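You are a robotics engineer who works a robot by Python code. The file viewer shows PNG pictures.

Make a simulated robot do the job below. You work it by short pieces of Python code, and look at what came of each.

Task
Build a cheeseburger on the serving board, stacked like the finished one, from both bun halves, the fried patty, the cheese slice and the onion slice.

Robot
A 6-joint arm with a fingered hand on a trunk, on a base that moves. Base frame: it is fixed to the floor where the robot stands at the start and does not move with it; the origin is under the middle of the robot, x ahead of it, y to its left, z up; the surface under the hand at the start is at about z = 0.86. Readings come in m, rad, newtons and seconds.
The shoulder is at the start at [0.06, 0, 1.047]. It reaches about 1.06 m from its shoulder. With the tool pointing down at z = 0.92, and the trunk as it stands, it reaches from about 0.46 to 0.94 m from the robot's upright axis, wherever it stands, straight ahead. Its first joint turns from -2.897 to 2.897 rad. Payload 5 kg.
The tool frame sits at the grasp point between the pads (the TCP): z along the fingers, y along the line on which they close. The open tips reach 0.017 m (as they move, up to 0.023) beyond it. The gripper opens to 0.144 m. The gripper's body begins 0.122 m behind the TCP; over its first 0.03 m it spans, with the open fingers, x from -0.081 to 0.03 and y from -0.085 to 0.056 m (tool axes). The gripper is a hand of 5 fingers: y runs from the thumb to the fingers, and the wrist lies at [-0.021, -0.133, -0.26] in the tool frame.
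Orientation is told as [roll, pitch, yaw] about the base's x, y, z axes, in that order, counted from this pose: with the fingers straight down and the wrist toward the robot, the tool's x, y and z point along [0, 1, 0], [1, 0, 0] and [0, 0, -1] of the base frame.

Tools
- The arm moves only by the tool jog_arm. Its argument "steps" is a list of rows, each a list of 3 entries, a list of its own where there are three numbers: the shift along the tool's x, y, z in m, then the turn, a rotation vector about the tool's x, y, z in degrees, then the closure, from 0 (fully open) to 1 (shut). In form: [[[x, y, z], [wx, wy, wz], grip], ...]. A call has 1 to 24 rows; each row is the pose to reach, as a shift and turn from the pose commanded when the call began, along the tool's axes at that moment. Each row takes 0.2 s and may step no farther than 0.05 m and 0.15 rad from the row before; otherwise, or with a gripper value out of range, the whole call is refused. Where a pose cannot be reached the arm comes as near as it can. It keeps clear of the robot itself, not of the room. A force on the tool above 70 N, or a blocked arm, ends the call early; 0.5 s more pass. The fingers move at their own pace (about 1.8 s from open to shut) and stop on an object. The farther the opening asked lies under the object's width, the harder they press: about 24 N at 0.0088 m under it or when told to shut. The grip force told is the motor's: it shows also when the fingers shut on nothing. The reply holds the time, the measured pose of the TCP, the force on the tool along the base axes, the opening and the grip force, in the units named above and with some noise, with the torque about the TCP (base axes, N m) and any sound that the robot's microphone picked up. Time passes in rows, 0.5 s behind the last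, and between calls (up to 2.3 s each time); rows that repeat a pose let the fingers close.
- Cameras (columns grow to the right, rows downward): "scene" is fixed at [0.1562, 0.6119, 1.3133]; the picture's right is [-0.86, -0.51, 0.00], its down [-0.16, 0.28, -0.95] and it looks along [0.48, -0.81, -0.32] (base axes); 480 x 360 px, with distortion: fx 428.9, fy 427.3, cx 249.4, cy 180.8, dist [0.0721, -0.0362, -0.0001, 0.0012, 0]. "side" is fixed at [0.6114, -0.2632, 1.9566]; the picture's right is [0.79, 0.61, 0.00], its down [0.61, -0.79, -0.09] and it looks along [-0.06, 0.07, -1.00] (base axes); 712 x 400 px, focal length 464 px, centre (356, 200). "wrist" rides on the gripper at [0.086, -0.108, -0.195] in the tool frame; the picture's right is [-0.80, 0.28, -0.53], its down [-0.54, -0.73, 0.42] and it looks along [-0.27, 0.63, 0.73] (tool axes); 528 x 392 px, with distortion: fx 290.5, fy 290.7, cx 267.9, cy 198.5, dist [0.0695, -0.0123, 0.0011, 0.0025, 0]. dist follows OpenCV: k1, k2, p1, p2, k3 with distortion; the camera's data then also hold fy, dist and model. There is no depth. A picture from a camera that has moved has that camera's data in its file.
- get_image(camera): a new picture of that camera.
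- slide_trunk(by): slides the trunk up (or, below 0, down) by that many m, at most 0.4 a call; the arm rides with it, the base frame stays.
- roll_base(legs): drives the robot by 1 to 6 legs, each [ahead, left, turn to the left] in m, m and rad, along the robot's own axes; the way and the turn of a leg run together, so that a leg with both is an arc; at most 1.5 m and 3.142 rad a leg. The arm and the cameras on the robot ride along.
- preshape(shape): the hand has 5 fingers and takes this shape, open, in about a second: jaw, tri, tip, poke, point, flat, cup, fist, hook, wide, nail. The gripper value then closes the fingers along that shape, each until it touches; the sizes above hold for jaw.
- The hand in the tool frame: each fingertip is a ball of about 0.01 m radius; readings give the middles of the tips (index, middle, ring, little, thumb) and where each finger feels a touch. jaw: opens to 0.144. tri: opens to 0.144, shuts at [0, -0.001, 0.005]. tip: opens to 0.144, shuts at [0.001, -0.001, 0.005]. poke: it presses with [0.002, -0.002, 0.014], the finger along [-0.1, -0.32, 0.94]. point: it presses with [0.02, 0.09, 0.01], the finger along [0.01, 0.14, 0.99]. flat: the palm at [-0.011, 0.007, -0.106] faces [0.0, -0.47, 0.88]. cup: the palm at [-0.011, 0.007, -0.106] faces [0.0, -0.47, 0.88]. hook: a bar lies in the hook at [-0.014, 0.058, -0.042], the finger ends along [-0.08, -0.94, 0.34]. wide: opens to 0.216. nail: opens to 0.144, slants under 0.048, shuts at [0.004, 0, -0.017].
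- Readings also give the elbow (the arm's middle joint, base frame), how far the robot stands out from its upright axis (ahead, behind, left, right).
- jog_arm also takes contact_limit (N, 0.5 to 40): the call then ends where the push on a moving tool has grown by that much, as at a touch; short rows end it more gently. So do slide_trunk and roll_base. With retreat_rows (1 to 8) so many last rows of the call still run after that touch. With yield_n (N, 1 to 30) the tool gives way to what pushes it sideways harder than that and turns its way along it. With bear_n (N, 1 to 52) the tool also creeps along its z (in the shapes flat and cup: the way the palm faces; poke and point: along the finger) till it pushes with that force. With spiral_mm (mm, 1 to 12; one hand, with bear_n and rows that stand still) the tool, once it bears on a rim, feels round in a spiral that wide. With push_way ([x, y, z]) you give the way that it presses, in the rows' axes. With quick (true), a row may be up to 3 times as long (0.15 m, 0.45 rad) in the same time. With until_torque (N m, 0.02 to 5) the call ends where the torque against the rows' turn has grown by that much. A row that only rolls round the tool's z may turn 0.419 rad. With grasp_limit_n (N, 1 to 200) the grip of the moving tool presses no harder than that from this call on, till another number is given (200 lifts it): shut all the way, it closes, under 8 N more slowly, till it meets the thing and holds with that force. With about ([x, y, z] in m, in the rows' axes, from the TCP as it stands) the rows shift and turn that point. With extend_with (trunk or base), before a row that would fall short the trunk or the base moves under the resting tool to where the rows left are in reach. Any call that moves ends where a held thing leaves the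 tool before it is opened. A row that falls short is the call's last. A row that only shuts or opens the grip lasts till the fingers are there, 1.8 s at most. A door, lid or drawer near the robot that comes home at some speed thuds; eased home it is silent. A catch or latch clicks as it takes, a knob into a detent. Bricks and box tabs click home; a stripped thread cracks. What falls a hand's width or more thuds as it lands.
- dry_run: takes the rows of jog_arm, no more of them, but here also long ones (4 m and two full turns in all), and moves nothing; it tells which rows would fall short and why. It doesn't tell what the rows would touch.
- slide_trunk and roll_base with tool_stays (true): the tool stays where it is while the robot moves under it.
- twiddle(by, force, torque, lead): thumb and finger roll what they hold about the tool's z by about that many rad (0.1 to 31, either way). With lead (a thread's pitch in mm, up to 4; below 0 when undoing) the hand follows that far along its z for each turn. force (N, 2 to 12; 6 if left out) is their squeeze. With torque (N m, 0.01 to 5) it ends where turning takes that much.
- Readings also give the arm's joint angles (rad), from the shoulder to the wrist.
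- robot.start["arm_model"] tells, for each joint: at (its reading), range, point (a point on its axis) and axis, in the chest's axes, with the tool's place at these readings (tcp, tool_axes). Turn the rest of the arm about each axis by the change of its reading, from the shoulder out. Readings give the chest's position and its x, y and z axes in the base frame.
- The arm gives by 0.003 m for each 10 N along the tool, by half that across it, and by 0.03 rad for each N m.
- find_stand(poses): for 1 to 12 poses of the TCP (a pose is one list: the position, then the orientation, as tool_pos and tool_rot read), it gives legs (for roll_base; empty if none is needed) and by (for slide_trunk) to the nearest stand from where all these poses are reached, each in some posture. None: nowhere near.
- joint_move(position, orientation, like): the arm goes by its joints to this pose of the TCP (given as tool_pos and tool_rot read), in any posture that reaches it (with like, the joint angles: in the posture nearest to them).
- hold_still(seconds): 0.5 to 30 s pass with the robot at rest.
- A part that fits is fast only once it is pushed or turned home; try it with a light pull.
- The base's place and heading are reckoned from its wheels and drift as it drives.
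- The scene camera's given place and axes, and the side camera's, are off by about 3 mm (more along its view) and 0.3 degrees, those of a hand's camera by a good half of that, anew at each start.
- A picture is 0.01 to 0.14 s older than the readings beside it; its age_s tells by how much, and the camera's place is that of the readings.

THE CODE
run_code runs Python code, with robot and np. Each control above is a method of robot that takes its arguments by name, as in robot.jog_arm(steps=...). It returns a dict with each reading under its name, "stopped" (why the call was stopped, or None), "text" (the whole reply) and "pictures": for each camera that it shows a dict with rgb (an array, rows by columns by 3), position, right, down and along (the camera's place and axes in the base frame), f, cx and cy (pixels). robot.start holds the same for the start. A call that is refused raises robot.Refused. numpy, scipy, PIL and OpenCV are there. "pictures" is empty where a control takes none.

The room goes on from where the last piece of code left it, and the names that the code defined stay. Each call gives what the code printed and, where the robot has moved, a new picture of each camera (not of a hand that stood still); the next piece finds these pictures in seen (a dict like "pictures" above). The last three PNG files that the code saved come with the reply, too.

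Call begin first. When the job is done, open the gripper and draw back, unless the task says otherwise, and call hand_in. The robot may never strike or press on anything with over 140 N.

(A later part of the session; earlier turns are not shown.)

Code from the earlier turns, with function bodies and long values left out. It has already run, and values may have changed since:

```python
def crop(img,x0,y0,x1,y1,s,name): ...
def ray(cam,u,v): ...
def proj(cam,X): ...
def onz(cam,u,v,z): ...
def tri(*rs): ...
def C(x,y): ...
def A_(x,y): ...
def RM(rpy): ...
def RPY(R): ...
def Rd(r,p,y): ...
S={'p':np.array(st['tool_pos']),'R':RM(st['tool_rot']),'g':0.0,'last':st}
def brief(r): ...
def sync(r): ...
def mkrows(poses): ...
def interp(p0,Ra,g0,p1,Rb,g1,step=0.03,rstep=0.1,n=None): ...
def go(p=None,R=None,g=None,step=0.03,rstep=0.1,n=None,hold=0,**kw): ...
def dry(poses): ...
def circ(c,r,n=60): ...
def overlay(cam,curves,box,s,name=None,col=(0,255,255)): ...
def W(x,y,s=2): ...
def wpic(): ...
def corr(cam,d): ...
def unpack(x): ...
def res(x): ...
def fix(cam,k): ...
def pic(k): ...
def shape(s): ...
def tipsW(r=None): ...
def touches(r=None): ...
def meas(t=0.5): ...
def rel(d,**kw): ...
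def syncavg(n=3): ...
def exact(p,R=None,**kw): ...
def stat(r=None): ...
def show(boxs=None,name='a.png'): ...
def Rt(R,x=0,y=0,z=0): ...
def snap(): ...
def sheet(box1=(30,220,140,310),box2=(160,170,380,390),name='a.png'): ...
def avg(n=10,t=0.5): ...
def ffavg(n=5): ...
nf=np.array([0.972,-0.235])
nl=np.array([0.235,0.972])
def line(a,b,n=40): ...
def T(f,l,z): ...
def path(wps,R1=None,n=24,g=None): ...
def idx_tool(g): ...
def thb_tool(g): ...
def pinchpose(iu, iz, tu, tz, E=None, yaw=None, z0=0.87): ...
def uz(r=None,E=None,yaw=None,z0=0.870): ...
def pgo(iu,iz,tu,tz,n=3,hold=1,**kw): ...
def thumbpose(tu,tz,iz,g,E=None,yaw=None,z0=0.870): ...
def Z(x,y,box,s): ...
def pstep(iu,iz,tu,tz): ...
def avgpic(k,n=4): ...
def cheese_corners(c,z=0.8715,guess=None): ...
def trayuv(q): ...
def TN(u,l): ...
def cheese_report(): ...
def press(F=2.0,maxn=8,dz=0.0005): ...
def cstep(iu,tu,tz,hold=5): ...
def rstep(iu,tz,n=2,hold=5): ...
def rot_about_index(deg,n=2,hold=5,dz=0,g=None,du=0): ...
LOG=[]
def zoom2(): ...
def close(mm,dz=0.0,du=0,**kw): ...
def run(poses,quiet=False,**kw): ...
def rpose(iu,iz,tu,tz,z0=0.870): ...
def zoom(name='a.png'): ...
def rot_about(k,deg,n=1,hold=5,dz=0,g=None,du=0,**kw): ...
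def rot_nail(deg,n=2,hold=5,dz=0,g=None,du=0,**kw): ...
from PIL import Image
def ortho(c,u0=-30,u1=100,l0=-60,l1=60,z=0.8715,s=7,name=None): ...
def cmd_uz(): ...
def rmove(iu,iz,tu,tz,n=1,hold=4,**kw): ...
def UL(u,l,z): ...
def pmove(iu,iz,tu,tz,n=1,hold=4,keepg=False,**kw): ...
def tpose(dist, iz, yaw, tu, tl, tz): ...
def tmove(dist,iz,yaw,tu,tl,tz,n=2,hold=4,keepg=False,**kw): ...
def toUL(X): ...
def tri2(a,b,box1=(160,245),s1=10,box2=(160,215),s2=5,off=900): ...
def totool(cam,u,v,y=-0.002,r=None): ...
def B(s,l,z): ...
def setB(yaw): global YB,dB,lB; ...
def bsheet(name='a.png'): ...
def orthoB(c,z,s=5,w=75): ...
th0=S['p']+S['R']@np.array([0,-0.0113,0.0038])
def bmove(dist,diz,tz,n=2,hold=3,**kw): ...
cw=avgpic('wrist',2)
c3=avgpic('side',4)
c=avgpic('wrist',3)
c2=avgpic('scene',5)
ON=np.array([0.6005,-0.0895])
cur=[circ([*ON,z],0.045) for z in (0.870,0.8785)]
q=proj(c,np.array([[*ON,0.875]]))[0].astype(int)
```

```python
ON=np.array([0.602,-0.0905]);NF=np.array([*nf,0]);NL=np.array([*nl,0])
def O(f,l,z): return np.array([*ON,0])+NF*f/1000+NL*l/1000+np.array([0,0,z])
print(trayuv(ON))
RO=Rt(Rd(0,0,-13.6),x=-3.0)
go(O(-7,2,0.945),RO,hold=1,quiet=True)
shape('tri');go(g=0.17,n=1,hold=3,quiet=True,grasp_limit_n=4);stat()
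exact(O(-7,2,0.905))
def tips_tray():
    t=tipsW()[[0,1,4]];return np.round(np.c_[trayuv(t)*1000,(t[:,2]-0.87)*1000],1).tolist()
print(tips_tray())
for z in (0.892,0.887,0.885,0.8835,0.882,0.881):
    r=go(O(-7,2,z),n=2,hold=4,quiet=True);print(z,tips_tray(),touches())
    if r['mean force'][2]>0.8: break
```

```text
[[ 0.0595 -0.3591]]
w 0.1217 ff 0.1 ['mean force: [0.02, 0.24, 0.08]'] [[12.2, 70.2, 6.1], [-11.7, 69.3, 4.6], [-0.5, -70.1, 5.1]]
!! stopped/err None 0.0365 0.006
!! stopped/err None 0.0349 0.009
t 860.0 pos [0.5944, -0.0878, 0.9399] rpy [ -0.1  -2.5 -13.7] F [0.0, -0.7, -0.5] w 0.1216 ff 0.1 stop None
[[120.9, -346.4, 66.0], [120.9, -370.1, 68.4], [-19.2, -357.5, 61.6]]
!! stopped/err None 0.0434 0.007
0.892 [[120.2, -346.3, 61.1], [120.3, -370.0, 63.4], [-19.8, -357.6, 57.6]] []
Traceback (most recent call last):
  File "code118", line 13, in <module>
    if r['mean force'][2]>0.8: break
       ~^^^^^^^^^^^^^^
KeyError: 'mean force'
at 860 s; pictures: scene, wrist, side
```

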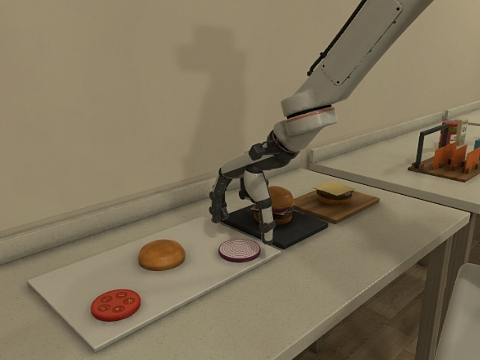

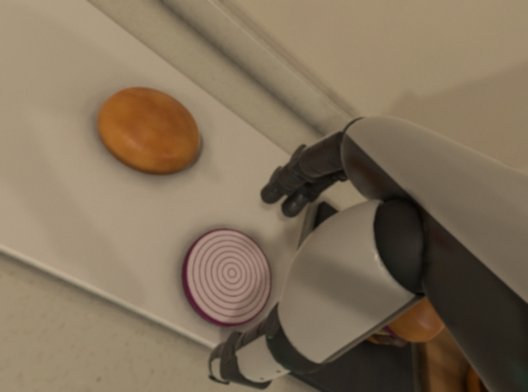

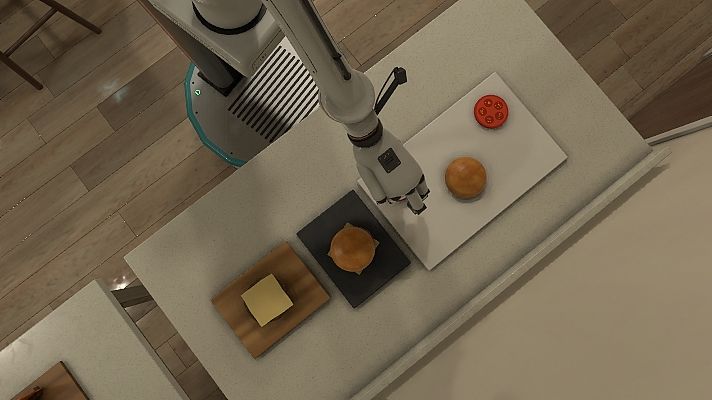

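```python
print(S['last']['text'])
for yaw,pt in ((-13.6,3),(-30,0),(-35,-3),(-40,-3),(10,-3)):
    print(yaw,pt);dry([(O(-7,2,0.95),Rd(0,5,yaw)),(O(-7,2,0.91),Rd(0,pt,yaw)),(O(-7,2,0.88),Rd(0,pt,yaw)),(O(-30,2,0.88),Rd(0,pt,yaw))])
```

```text
time_s: 860.4
tool_pos: [0.5938, -0.0877, 0.9354]
tool_rot: [0.001, -0.037, -0.238]
contact_force: [-0.7, -1.4, 0.2]
torque: [0.02, 0.02, -0.01]
gripper_width: 0.1216
finger_force: 0.0
shape: tri
fingertips: [[0.012, 0.0691, 0.0069], [-0.0117, 0.0693, 0.0046], [-0.0362, -0.0111, -0.0786], [-0.0513, -0.0119, -0.0884], [0.0006, -0.071, 0.0052]]
joint angles: [0.192, 0.195, 0.0, 2.262, -1.567, 0.035, 1.587]
elbow: [0.1633, -0.0205, 1.4822]
out of reach, approached as far as the arm can: row 1 (row 1: the arm can't take that pose from this posture; short by 0.02 m and 0.0 rad)
joints allow a turn about the tool's z of: [3.665, -3.84]
trunk travel left (down, up): [-0.554, 0.036]
robot x, y, heading: [-0.0024, 0.0011, 0.004]
stands out: [0.694, 0.319, 0.319, 0.319]
chest position: [0.0012, 0.0003, 1.1454]
chest axes: [[1.0, 0.0, -0.001], [0.0, 1.0, -0.0001], [0.001, 0.0001, 1.0]]
-13.6 3
would fall short: row 1, 2 (row 1: the arm can't take that pose from this posture; short by 0.015 m and 0.122 rad; another posture of the arm reaches the last pose; with extend_with the robot looks for a place from which the rows are in reach)
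fingertips at the last pose, as now bent (base frame): [[0.643, -0.087, 0.871], [0.639, -0.11, 0.872], [0.56, -0.116, 0.959], [0.555, -0.131, 0.969], [0.505, -0.065, 0.879]]
-30 0
every row is in reach
fingertips at the last pose, as now bent (base frame): [[0.64, -0.106, 0.875], [0.628, -0.128, 0.876], [0.547, -0.108, 0.959], [0.538, -0.122, 0.969], [0.512, -0.047, 0.875]]
-35 -3
every row is in reach
fingertips at the last pose, as now bent (base frame): [[0.637, -0.112, 0.878], [0.624, -0.132, 0.879], [0.542, -0.104, 0.958], [0.531, -0.116, 0.968], [0.516, -0.042, 0.872]]
-40 -3
every row is in reach
fingertips at the last pose, as now bent (base frame): [[0.635, -0.118, 0.878], [0.62, -0.137, 0.879], [0.54, -0.101, 0.958], [0.528, -0.112, 0.968], [0.52, -0.037, 0.872]]
10 -3
would fall short: row 1 (row 1: the arm can't take that pose from this posture; short by 0.014 m and 0.419 rad; another posture of the arm reaches the last pose; with extend_with the robot looks for a place from which the rows are in reach)
fingertips at the last pose, as now bent (base frame): [[0.64, -0.058, 0.878], [0.645, -0.082, 0.879], [0.566, -0.12, 0.958], [0.567, -0.136, 0.968], [0.504, -0.095, 0.872]]
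at 860 s; pictures: scene, wrist, side
```

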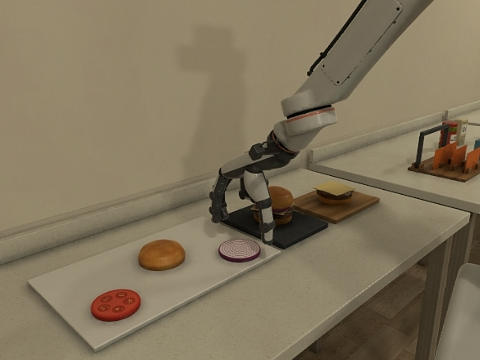

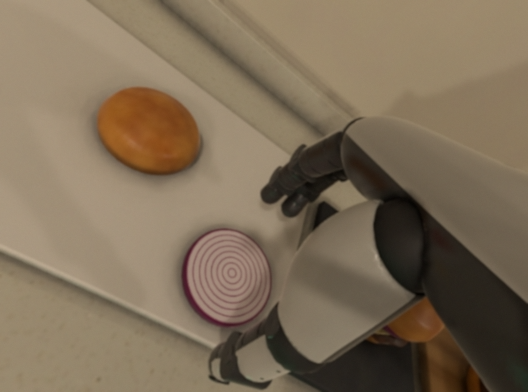

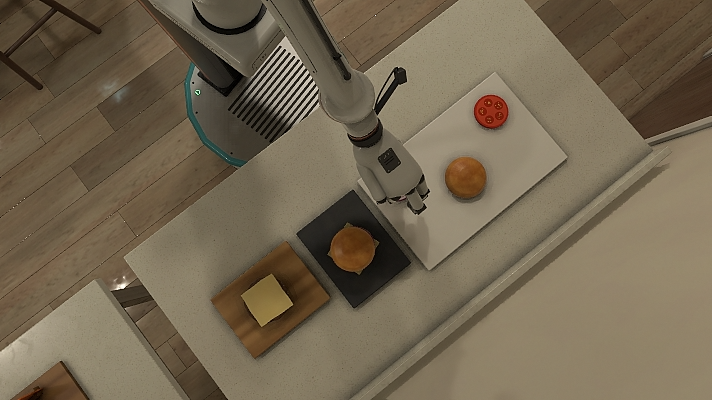

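```python
YO=-35;dO=np.array([np.cos(np.radians(YO)),np.sin(np.radians(YO)),0]);lO=np.array([-dO[1],dO[0],0])
def O(f,l,z): return np.array([*ON,0])+dO*f/1000+lO*l/1000+np.array([0,0,z])
RO=Rt(Rd(0,0,YO),x=-3.0)
go(O(-8,0,0.945),Rd(0,0,-22),n=6,quiet=True)
go(O(-9,0,0.935),RO,n=5,hold=1,g=0.13);print(S['last']['joint angles'])
exact(O(-11,0,0.905));print(tips_tray())
c=avgpic('wrist',3)
cur=[circ([*ON,z],0.0455) for z in (0.870,0.877)]
Image.fromarray(overlay(c,cur,(140,170,340,392),4)).save('a.png')
```

```text
t 863.0 pos [0.5935, -0.0854, 0.9358] rpy [  0.1  -3.2 -34.8] F [0.0, 0.5, 0.0] w 0.1267 ff 0.1 stop None
[0.049, 0.209, 0.0, 2.251, -1.513, 0.408, 1.745]
t 865.8 pos [0.5927, -0.0843, 0.9046] rpy [  0.   -3.1 -35.5] F [0.2, 0.4, -0.4] w 0.1267 ff 0.0 stop None
[[121.0, -371.7, 33.1], [111.5, -393.6, 33.9], [-19.7, -328.0, 25.9]]
at 866 s; pictures: scene, wrist, side, a.png
```

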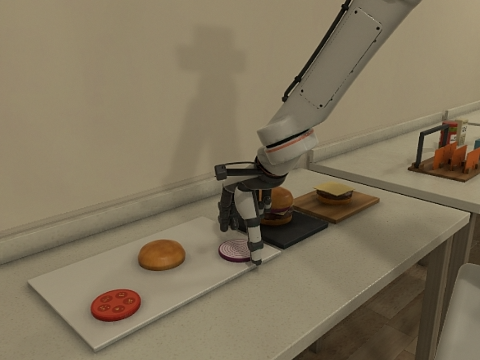

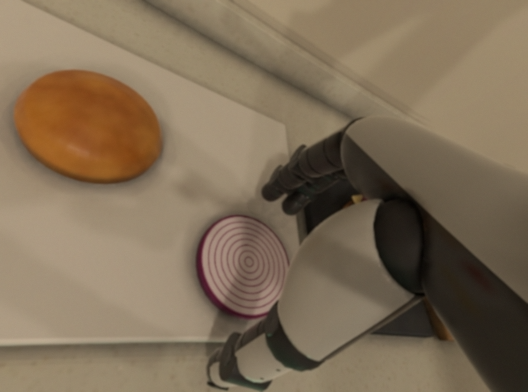

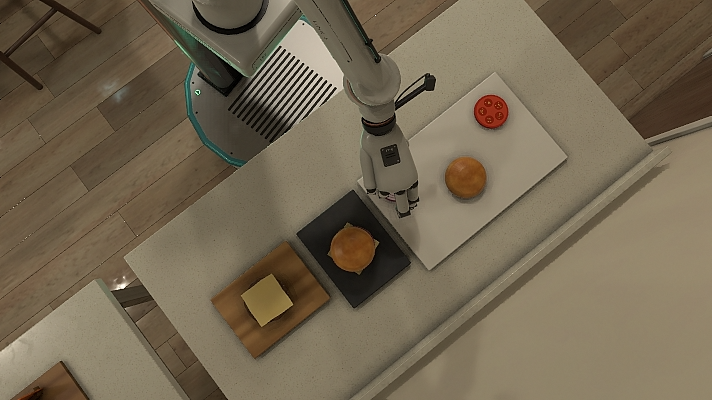

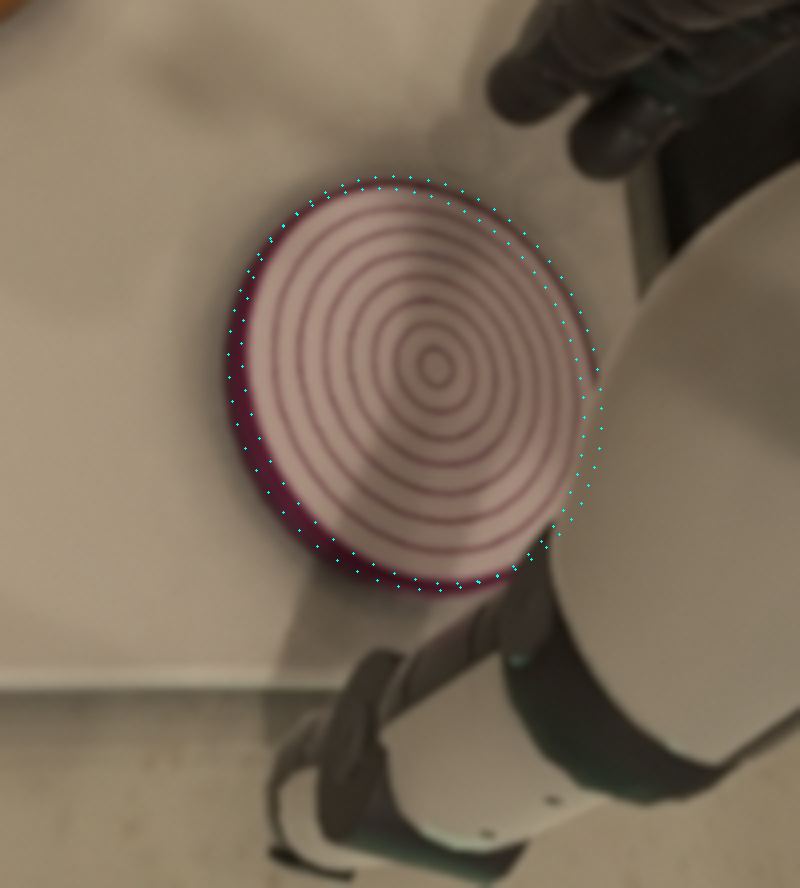

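```python
for z in (0.890,0.886,0.8845,0.883,0.8815,0.880):
    r=go(O(-11,0,z),n=2,hold=4,quiet=True);print(z,tips_tray(),touches())
    if r['mean force'][2]>0.8: break
zO=z
LOG.clear();snap()
for f in (-22,-32,-43):
    r=go(O(f,0,zO),n=4,hold=3,quiet=True);print(f,tips_tray(),touches());snap()
sheet(box1=(205,215,285,285),box2=(170,170,370,392))
```

```text
0.89 [[121.6, -370.3, 18.6], [112.2, -392.2, 19.4], [-19.2, -327.0, 11.4]] ['mean force: [0.03, 0.13, 0.19]']
0.886 [[121.4, -371.3, 14.8], [112.0, -393.2, 15.6], [-19.4, -328.0, 7.6]] ['mean force: [0.09, -0.08, -0.17]']
0.8845 [[123.6, -371.8, 14.0], [114.2, -393.7, 14.8], [-17.2, -328.5, 6.8]] ['mean force: [0.03, -0.13, 0.12]']
0.883 [[121.4, -371.2, 11.8], [112.0, -393.1, 12.6], [-19.4, -327.9, 4.6]] ['mean force: [-0.14, -0.07, 0.38]']
0.8815 [[121.7, -371.3, 12.1], [111.8, -393.1, 11.5], [-19.0, -328.0, 3.9]] ['mean force: [-0.71, 0.44, 3.11]', 'touch: [-, [-0.0162, 0.0745, 0.0179], -, -, -]']
-22 [[112.5, -367.0, 11.6], [104.3, -388.3, 11.3], [-28.2, -323.7, 3.4]] ['mean force: [0.59, -0.39, 2.2]', 'touch: [-, [-0.016, 0.0752, 0.0172], -, -, -]']
-32 [[102.9, -363.8, 10.5], [94.2, -385.9, 11.0], [-37.8, -320.5, 2.3]] ['mean force: [0.78, -0.18, 2.58]', 'touch: [-, [-0.0153, 0.0739, 0.0174], -, -, -]']
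-43 [[94.4, -358.9, 10.5], [85.2, -380.4, 10.8], [-46.3, -315.6, 2.3]] ['mean force: [1.12, -0.85, 2.71]', 'touch: [-, [-0.0162, 0.0743, 0.0171], -, -, -]']
at 877 s; pictures: scene, wrist, side, a.png
```

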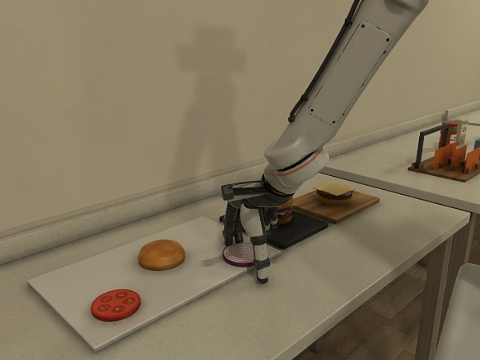

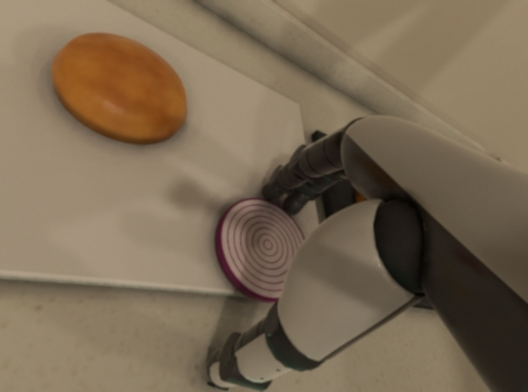

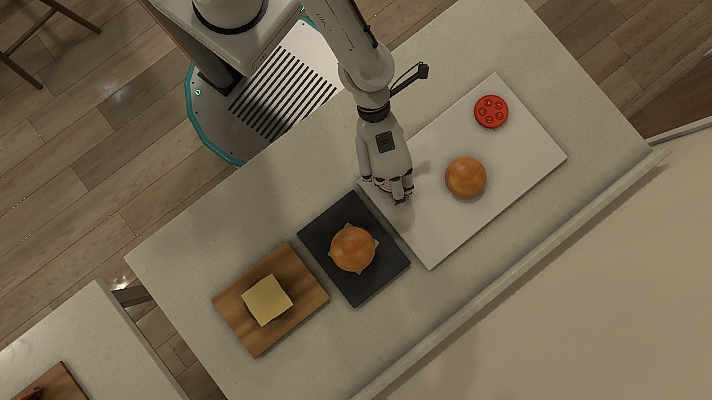

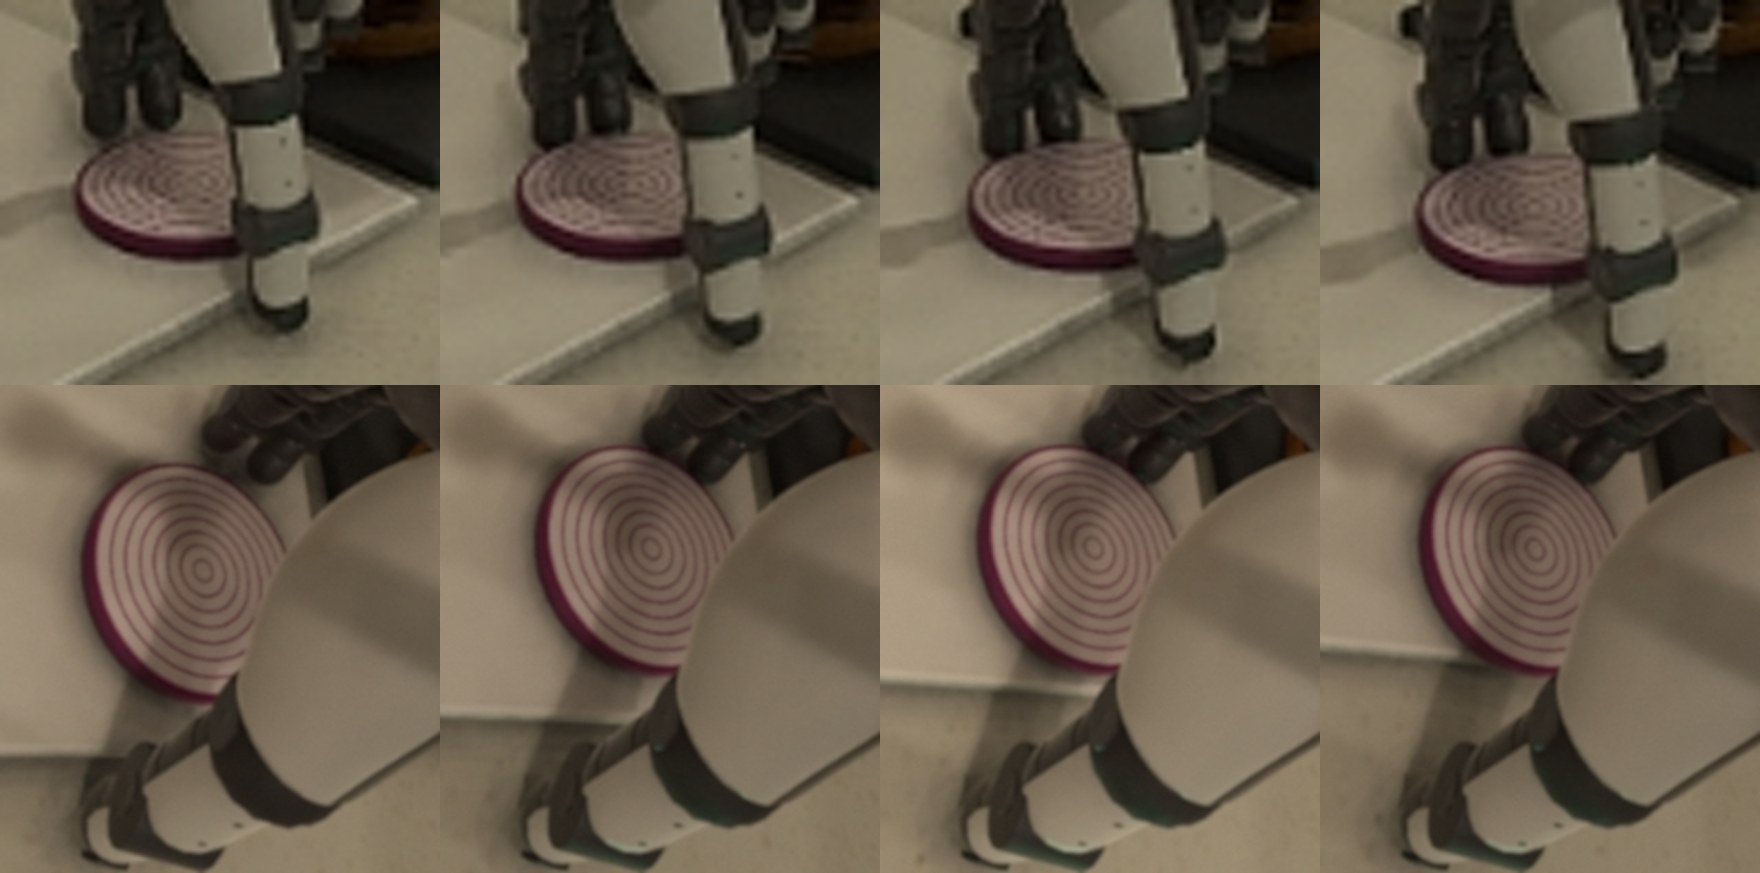

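```python
LOG.clear()
r=go(O(-50,0,zO+0.0003),n=3,hold=3,quiet=True);print(tips_tray(),touches());snap()
def oclose(g,dz=0,**kw):
    f=-50+(g-0.13)*72
    r=go(O(f,0,zO+0.0003+dz),Rt(Rd(0,0,YO),x=-3.5),g=g,n=3,hold=4,quiet=True,**kw);print(g,tips_tray(),r['gripper_width'],r['finger_force'],touches());snap();return r
oclose(0.30,grasp_limit_n=4)
oclose(0.36)
sheet(box1=(205,215,285,285),box2=(170,170,370,392))
```

```text
[[86.2, -356.4, 12.3], [77.0, -377.9, 12.7], [-54.5, -313.2, 4.3]] ['mean force: [0.07, 0.12, 2.27]', 'touch: [-, [-0.0178, 0.0729, 0.0161], -, -, -]']
0.3 [[87.5, -356.5, 10.8], [79.8, -378.3, 12.5], [-30.4, -321.4, 5.4]] 0.1007 0.0 ['mean force: [0.27, 0.21, 2.82]', 'touch: [-, [-0.0162, 0.0607, 0.0167], -, -, -]']
0.36 [[86.7, -357.1, 11.7], [78.7, -378.1, 11.7], [-23.4, -327.1, 5.0]] 0.0945 0.1 ['mean force: [1.15, 0.44, 3.56]', 'touch: [-, [-0.0164, 0.0552, 0.0182], -, -, -]']
at 882 s; pictures: scene, wrist, side, a.png
```

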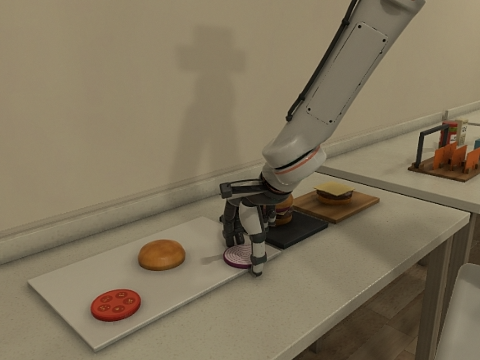

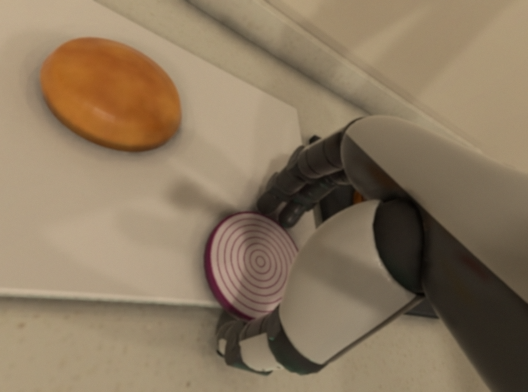

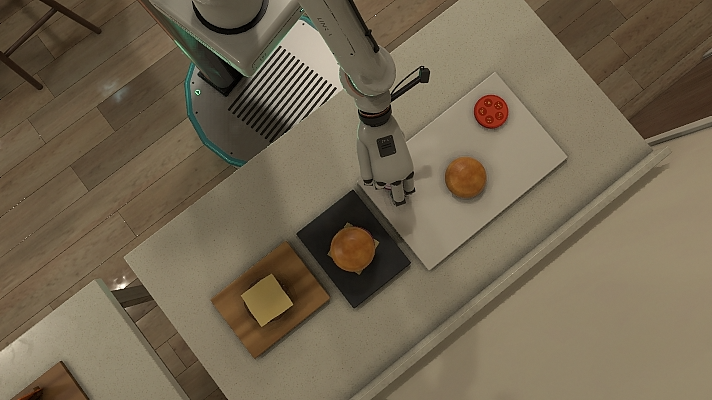

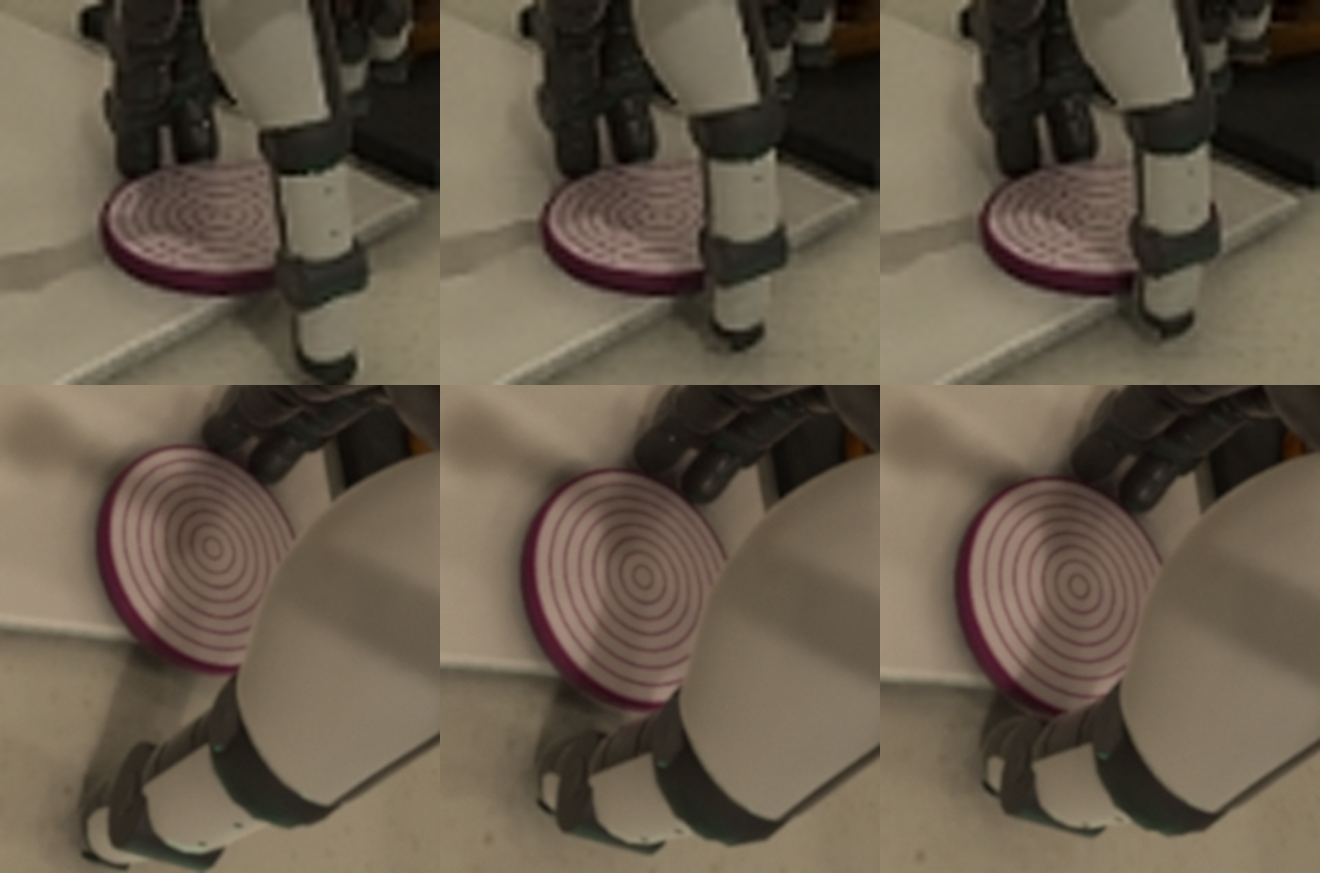

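```python
LOG.clear()
f=-50+(0.39-0.13)*72
r=go(O(f,0,zO+0.0003),g=0.44,n=1,hold=7,quiet=True,grasp_limit_n=4);print(tips_tray());stat();snap()
r=meas();print(tips_tray());stat()
c=avgpic('wrist',3);c2=avgpic('scene',3)
Image.fromarray(np.hstack([overlay(c2,[],(205,215,285,285),10),overlay(c,[],(180,185,340,360),4)])).save('a.png')
```

```text
[[85.7, -354.7, 10.5], [76.3, -380.0, 10.7], [-19.0, -328.5, 4.1]]
w 0.0872 ff 3.9 ['mean force: [0.99, -0.8, 3.73]', 'touch: [[0.0103, 0.0444, 0.0083], [-0.0152, 0.0509, 0.0158], -, -, [0.0009, -0.0452, 0.007]]'] [[13.7, 52.0, 5.7], [-13.3, 52.7, 5.6], [-0.8, -55.1, 5.1]]
[[85.7, -354.7, 10.5], [76.3, -380.0, 10.7], [-19.0, -328.5, 4.1]]
w 0.0872 ff 3.8 ['mean force: [1.13, -0.89, 4.06]', 'touch: [[0.0105, 0.0442, 0.008], [-0.0144, 0.0507, 0.0157], -, -, [0.0011, -0.0452, 0.0073]]'] [[13.7, 52.0, 5.7], [-13.3, 52.7, 5.6], [-0.8, -55.1, 5.1]]
at 884 s; pictures: scene, wrist, side, a.png
```

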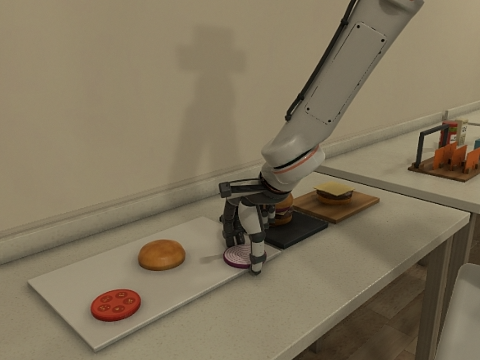

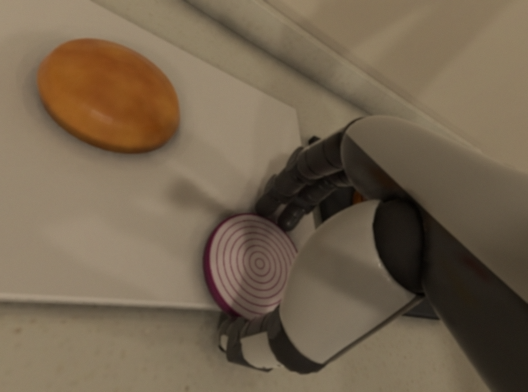

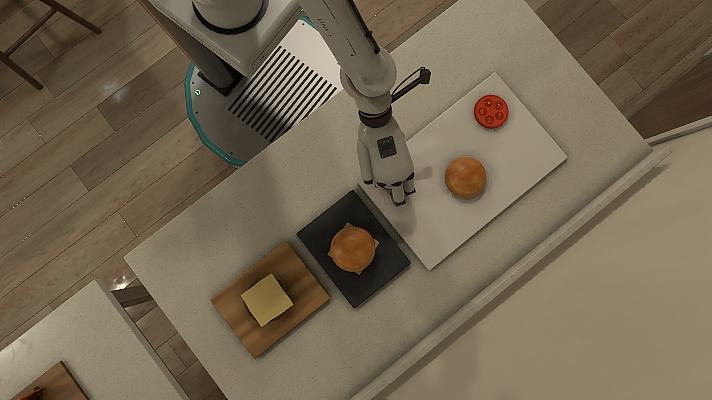

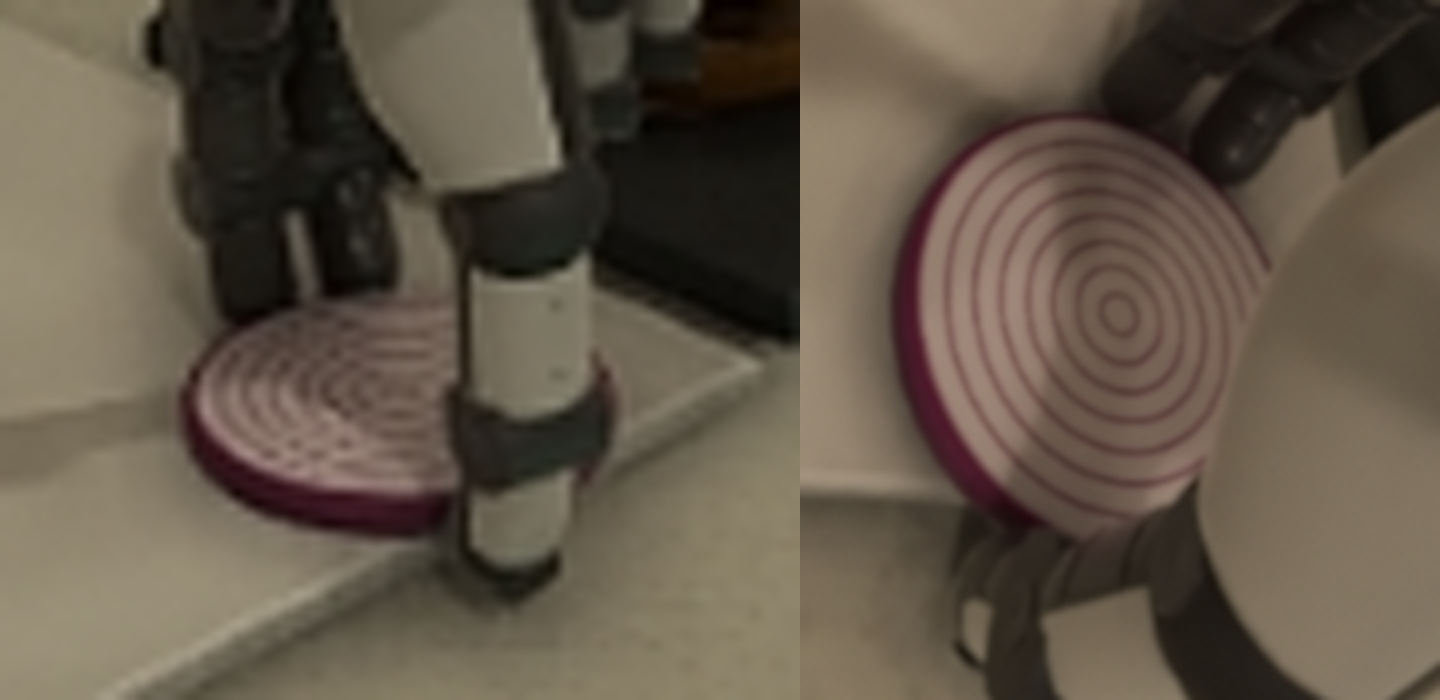

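```python
LOG.clear()
r=go(S['p']+[0,0,0.005],n=4,hold=3,quiet=True);stat();snap()
if not r['stopped']:
    r=go(S['p']+[0,0,0.010],n=4,hold=3,quiet=True);stat();snap()
    r=meas(2.0);stat();snap()
sheet(box1=(205,205,285,285),box2=(180,185,340,360))
```

```text
w 0.0866 ff 4.0 ['mean force: [-0.11, 0.17, -0.35]', 'touch: [[0.0092, 0.0447, 0.008], [-0.0106, 0.0424, 0.0082], -, -, [0.0002, -0.0456, 0.0072]]'] [[11.4, 52.2, 5.9], [-12.8, 52.7, 6.0], [0.9, -55.2, 5.4]]
w 0.0866 ff 4.3 ['mean force: [0.23, 0.14, -0.62]', 'touch: [[0.0103, 0.0443, 0.0091], [-0.0117, 0.043, 0.0078], -, -, [0.0016, -0.0453, 0.0069]]'] [[11.4, 52.2, 5.9], [-12.8, 52.7, 6.0], [0.9, -55.2, 5.4]]
w 0.0862 ff 3.9 ['mean force: [-0.13, 0.0, -0.51]', 'touch: [[0.0107, 0.0434, 0.0081], [-0.0111, 0.043, 0.0088], -, -, [0.0, -0.0444, 0.0071]]'] [[11.4, 52.2, 5.9], [-12.8, 52.7, 6.0], [-0.1, -54.2, 5.2]]
at 889 s; pictures: scene, wrist, side, a.png
```

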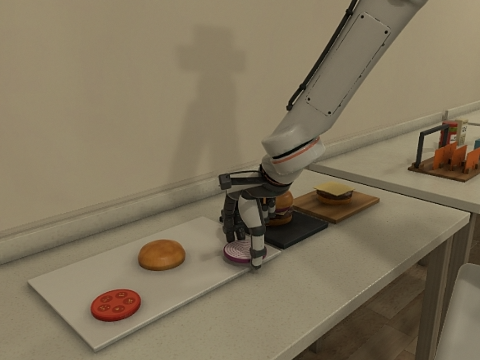

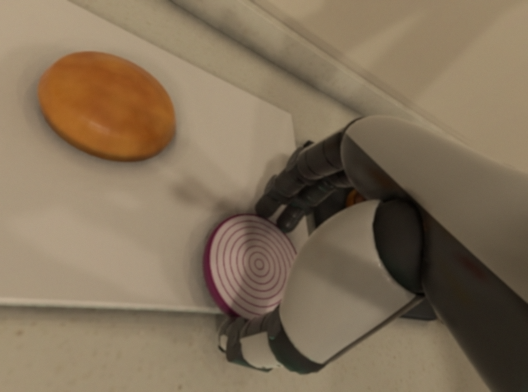

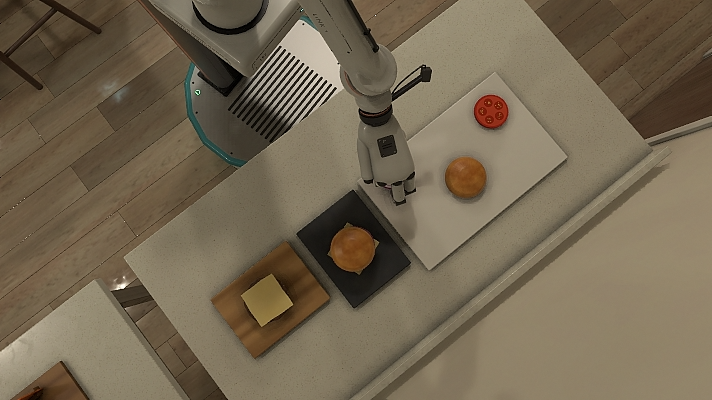

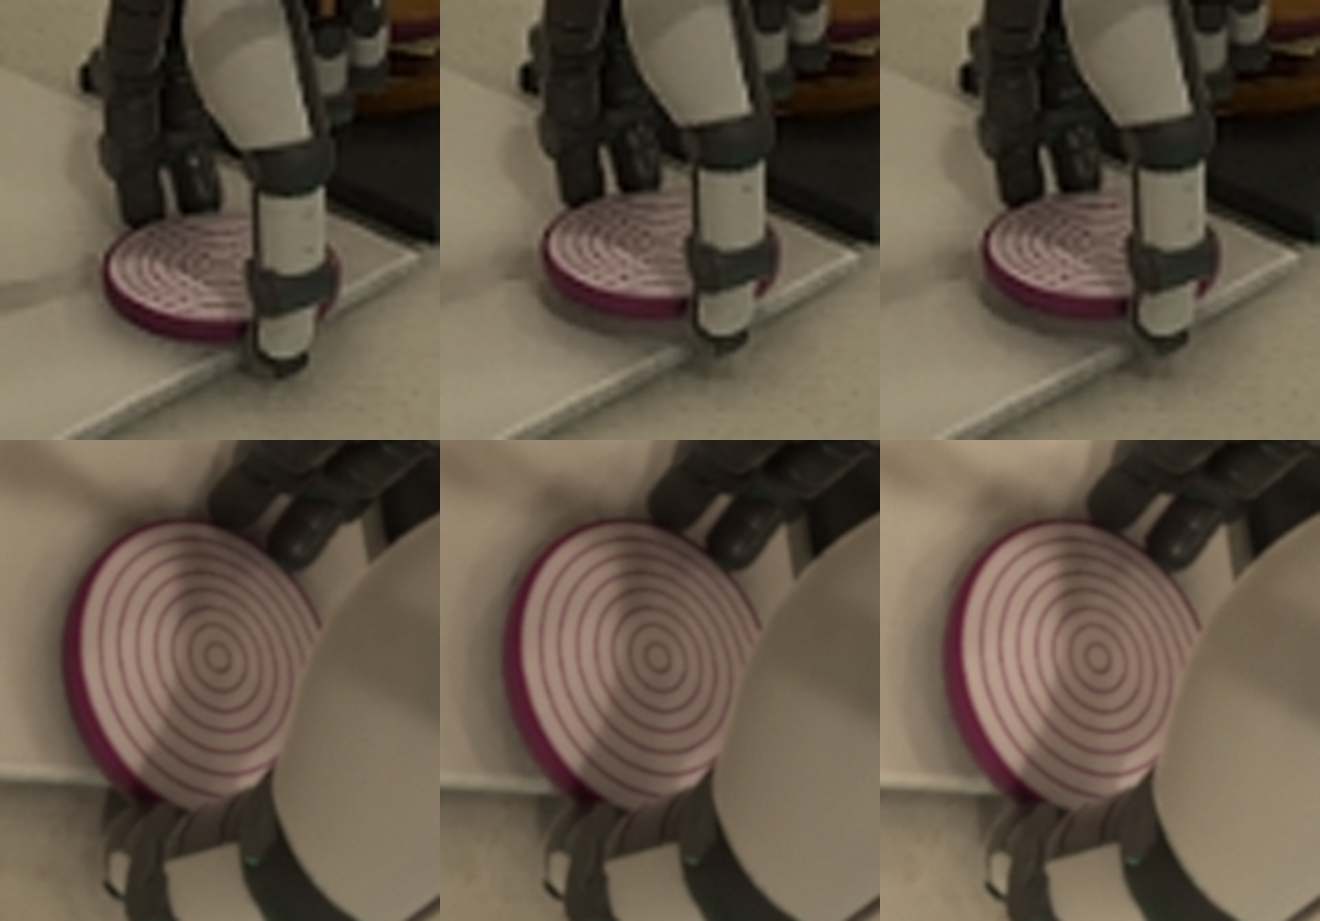

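```python
def RB(y,x=-3.0): return Rt(Rd(0,0,y),x=x)
setB(-18)
p0=S['p'].copy()
dry([(p0+[0,0,0.08],RB(-40)),([0.53,-0.25,0.995],RB(-55)),([0.525,-0.42,0.98],RB(-60)),(B(0,0,0.965),RB(-55)),(B(0,0,0.96),RB(-36)),(B(0,0,0.955),RB(-18)),(B(0,0,0.92),RB(-18))])
r=run(path([p0+[0,0,0.05],p0+[0,-0.02,0.085]],RB(-42),n=12));stat()
if not r['stopped']:
    r=run(path([[0.53,-0.25,0.995],[0.522,-0.40,0.985],B(0,0,0.968)],RB(-60),n=24));stat()
if not r['stopped']:
    r=run(path([B(0,0,0.95)],RB(-18,-2.0),n=16));r=meas();stat()
c=avgpic('wrist',3);c2=avgpic('scene',3);c3=avgpic('side',3)
Image.fromarray(np.hstack([overlay(c2,[],(300,150,380,225),9)[:672],overlay(c,[],(170,190,338,358),4)])).save('a.png')
```

```text
every row is in reach
fingertips at the last pose, as now bent (base frame): [[0.586, -0.487, 0.916], [0.579, -0.51, 0.916], [0.51, -0.512, 1.007], [0.502, -0.526, 1.015], [0.481, -0.465, 0.912]]
t 891.7 pos [0.5775, -0.0917, 0.982] rpy [  0.1  -3.2 -42.1] F [0.4, 0.1, -0.4] w 0.0862 ff 4.2 stop None
w 0.0862 ff 4.2 ['touch: [[0.0105, 0.0447, 0.0079], [-0.0106, 0.0445, 0.0092], -, -, [0.0012, -0.0452, 0.0065]]'] [[11.4, 52.2, 5.9], [-12.4, 50.6, 6.4], [-0.1, -54.2, 5.2]]
!! stopped/err stopped in row 6: the held thing left the tool; the commanded pose is now the measured one 0.3573 0.279
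t 893.3 pos [0.5677, -0.1267, 0.9842] rpy [ -0.2  -2.9 -44. ] F [0.4, -0.6, 0.3] w 0.0812 ff 0.0 stop stopped in row 6: the held thing left the tool; the commanded pose is now the measured one
w 0.0812 ff 0.0 [] [[11.9, 49.3, 6.3], [-12.7, 50.6, 5.9], [0.5, -51.5, 4.7]]
at 893 s; pictures: scene, wrist, side, a.png
```

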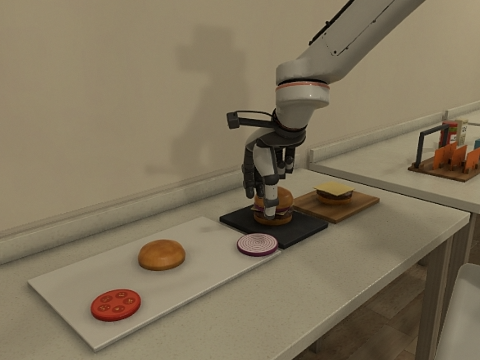

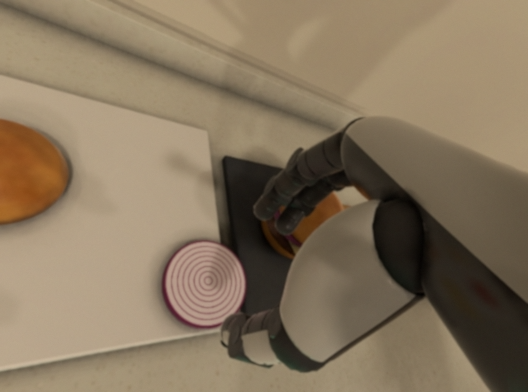

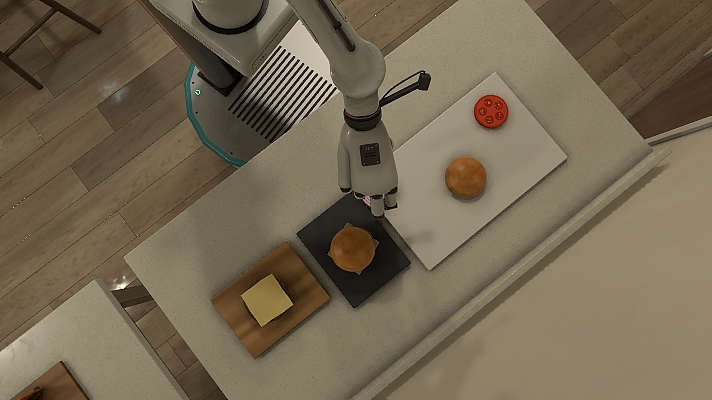

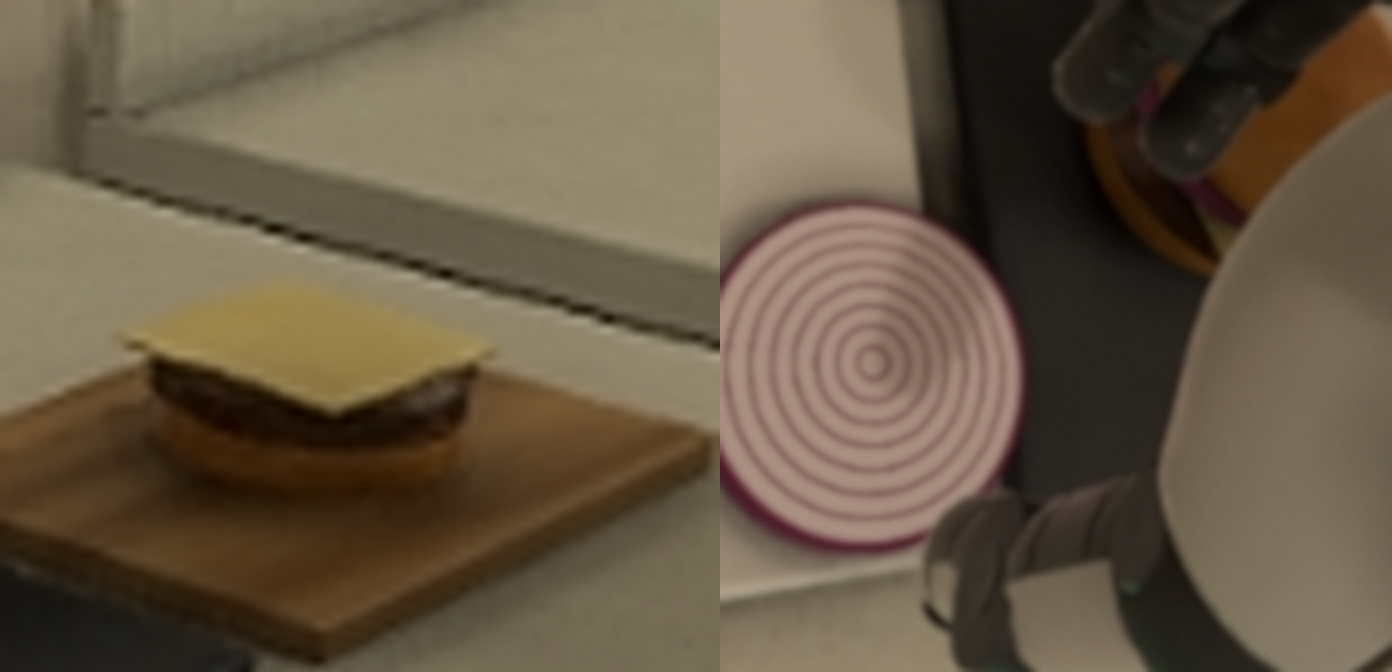

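```python
print(S['last']['text'])
go([0.56,-0.15,1.0],RB(-45,0),g=0.13,hold=2,quiet=True)
c=avgpic('wrist',3);c2=avgpic('scene',4)
def onion_fit(c,z=0.877,guess=None):
    im=c['rgb'].astype(float);r_,g_,b_=im[...,0],im[...,1],im[...,2]
    m=((r_>1.35*g_)&(b_>1.05*g_)&(r_>35)).astype(np.uint8)
    v,u=np.nonzero(m);P=np.array([onz(c,a,b,z-0.002)[:2] for a,b in zip(u,v)])
    if guess is not None: P=P[np.linalg.norm(P-guess,axis=1)<0.07]
    from scipy.optimize import least_squares
    s=least_squares(lambda q:np.linalg.norm(P-q,axis=1)-0.0445,P.mean(0),loss='cauchy',f_scale=0.002);return s.x
ON=onion_fit(c,guess=np.array([0.57,-0.115]));print(ON,trayuv(ON))
cur=[circ([*ON,z],0.0455) for z in (0.870,0.877)]
q=proj(c,np.array([[*ON,0.875]]))[0].astype(int)
Image.fromarray(np.hstack([overlay(c2,cur,(210,185,330,275),7),overlay(c,cur,(q[0]-90,q[1]-100,q[0]+90,q[1]+80),3.5)])).save('a.png')
```

```text
time_s: 893.3
tool_pos: [0.5677, -0.1267, 0.9842]
tool_rot: [-0.004, -0.051, -0.768]
contact_force: [0.4, -0.6, 0.3]
torque: [-0.02, 0.0, -0.02]
gripper_width: 0.0812
finger_force: 0.0
shape: tri
fingertips: [[0.0119, 0.0493, 0.0063], [-0.0127, 0.0506, 0.0059], [-0.0355, -0.0091, -0.08], [-0.0521, -0.0118, -0.0887], [0.0005, -0.0515, 0.0047]]
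joint angles: [0.101, 0.077, 0.0, 2.26, -1.237, 0.534, 1.459]
elbow: [0.1255, -0.0083, 1.4946]
joints allow a turn about the tool's z of: [3.316, -0.349]
trunk travel left (down, up): [-0.555, 0.035]
robot x, y, heading: [-0.0024, 0.0011, 0.004]
stands out: [0.642, 0.319, 0.319, 0.319]
chest position: [0.001, 0.0006, 1.1455]
chest axes: [[1.0, -0.0001, -0.0008], [0.0001, 1.0, -0.0004], [0.0008, 0.0004, 1.0]]
stopped in row 6: the held thing left the tool; the commanded pose is now the measured one
[ 0.5798 -0.1316] [[ 0.0477 -0.4042]]
at 894 s; pictures: scene, wrist, side, a.png
```

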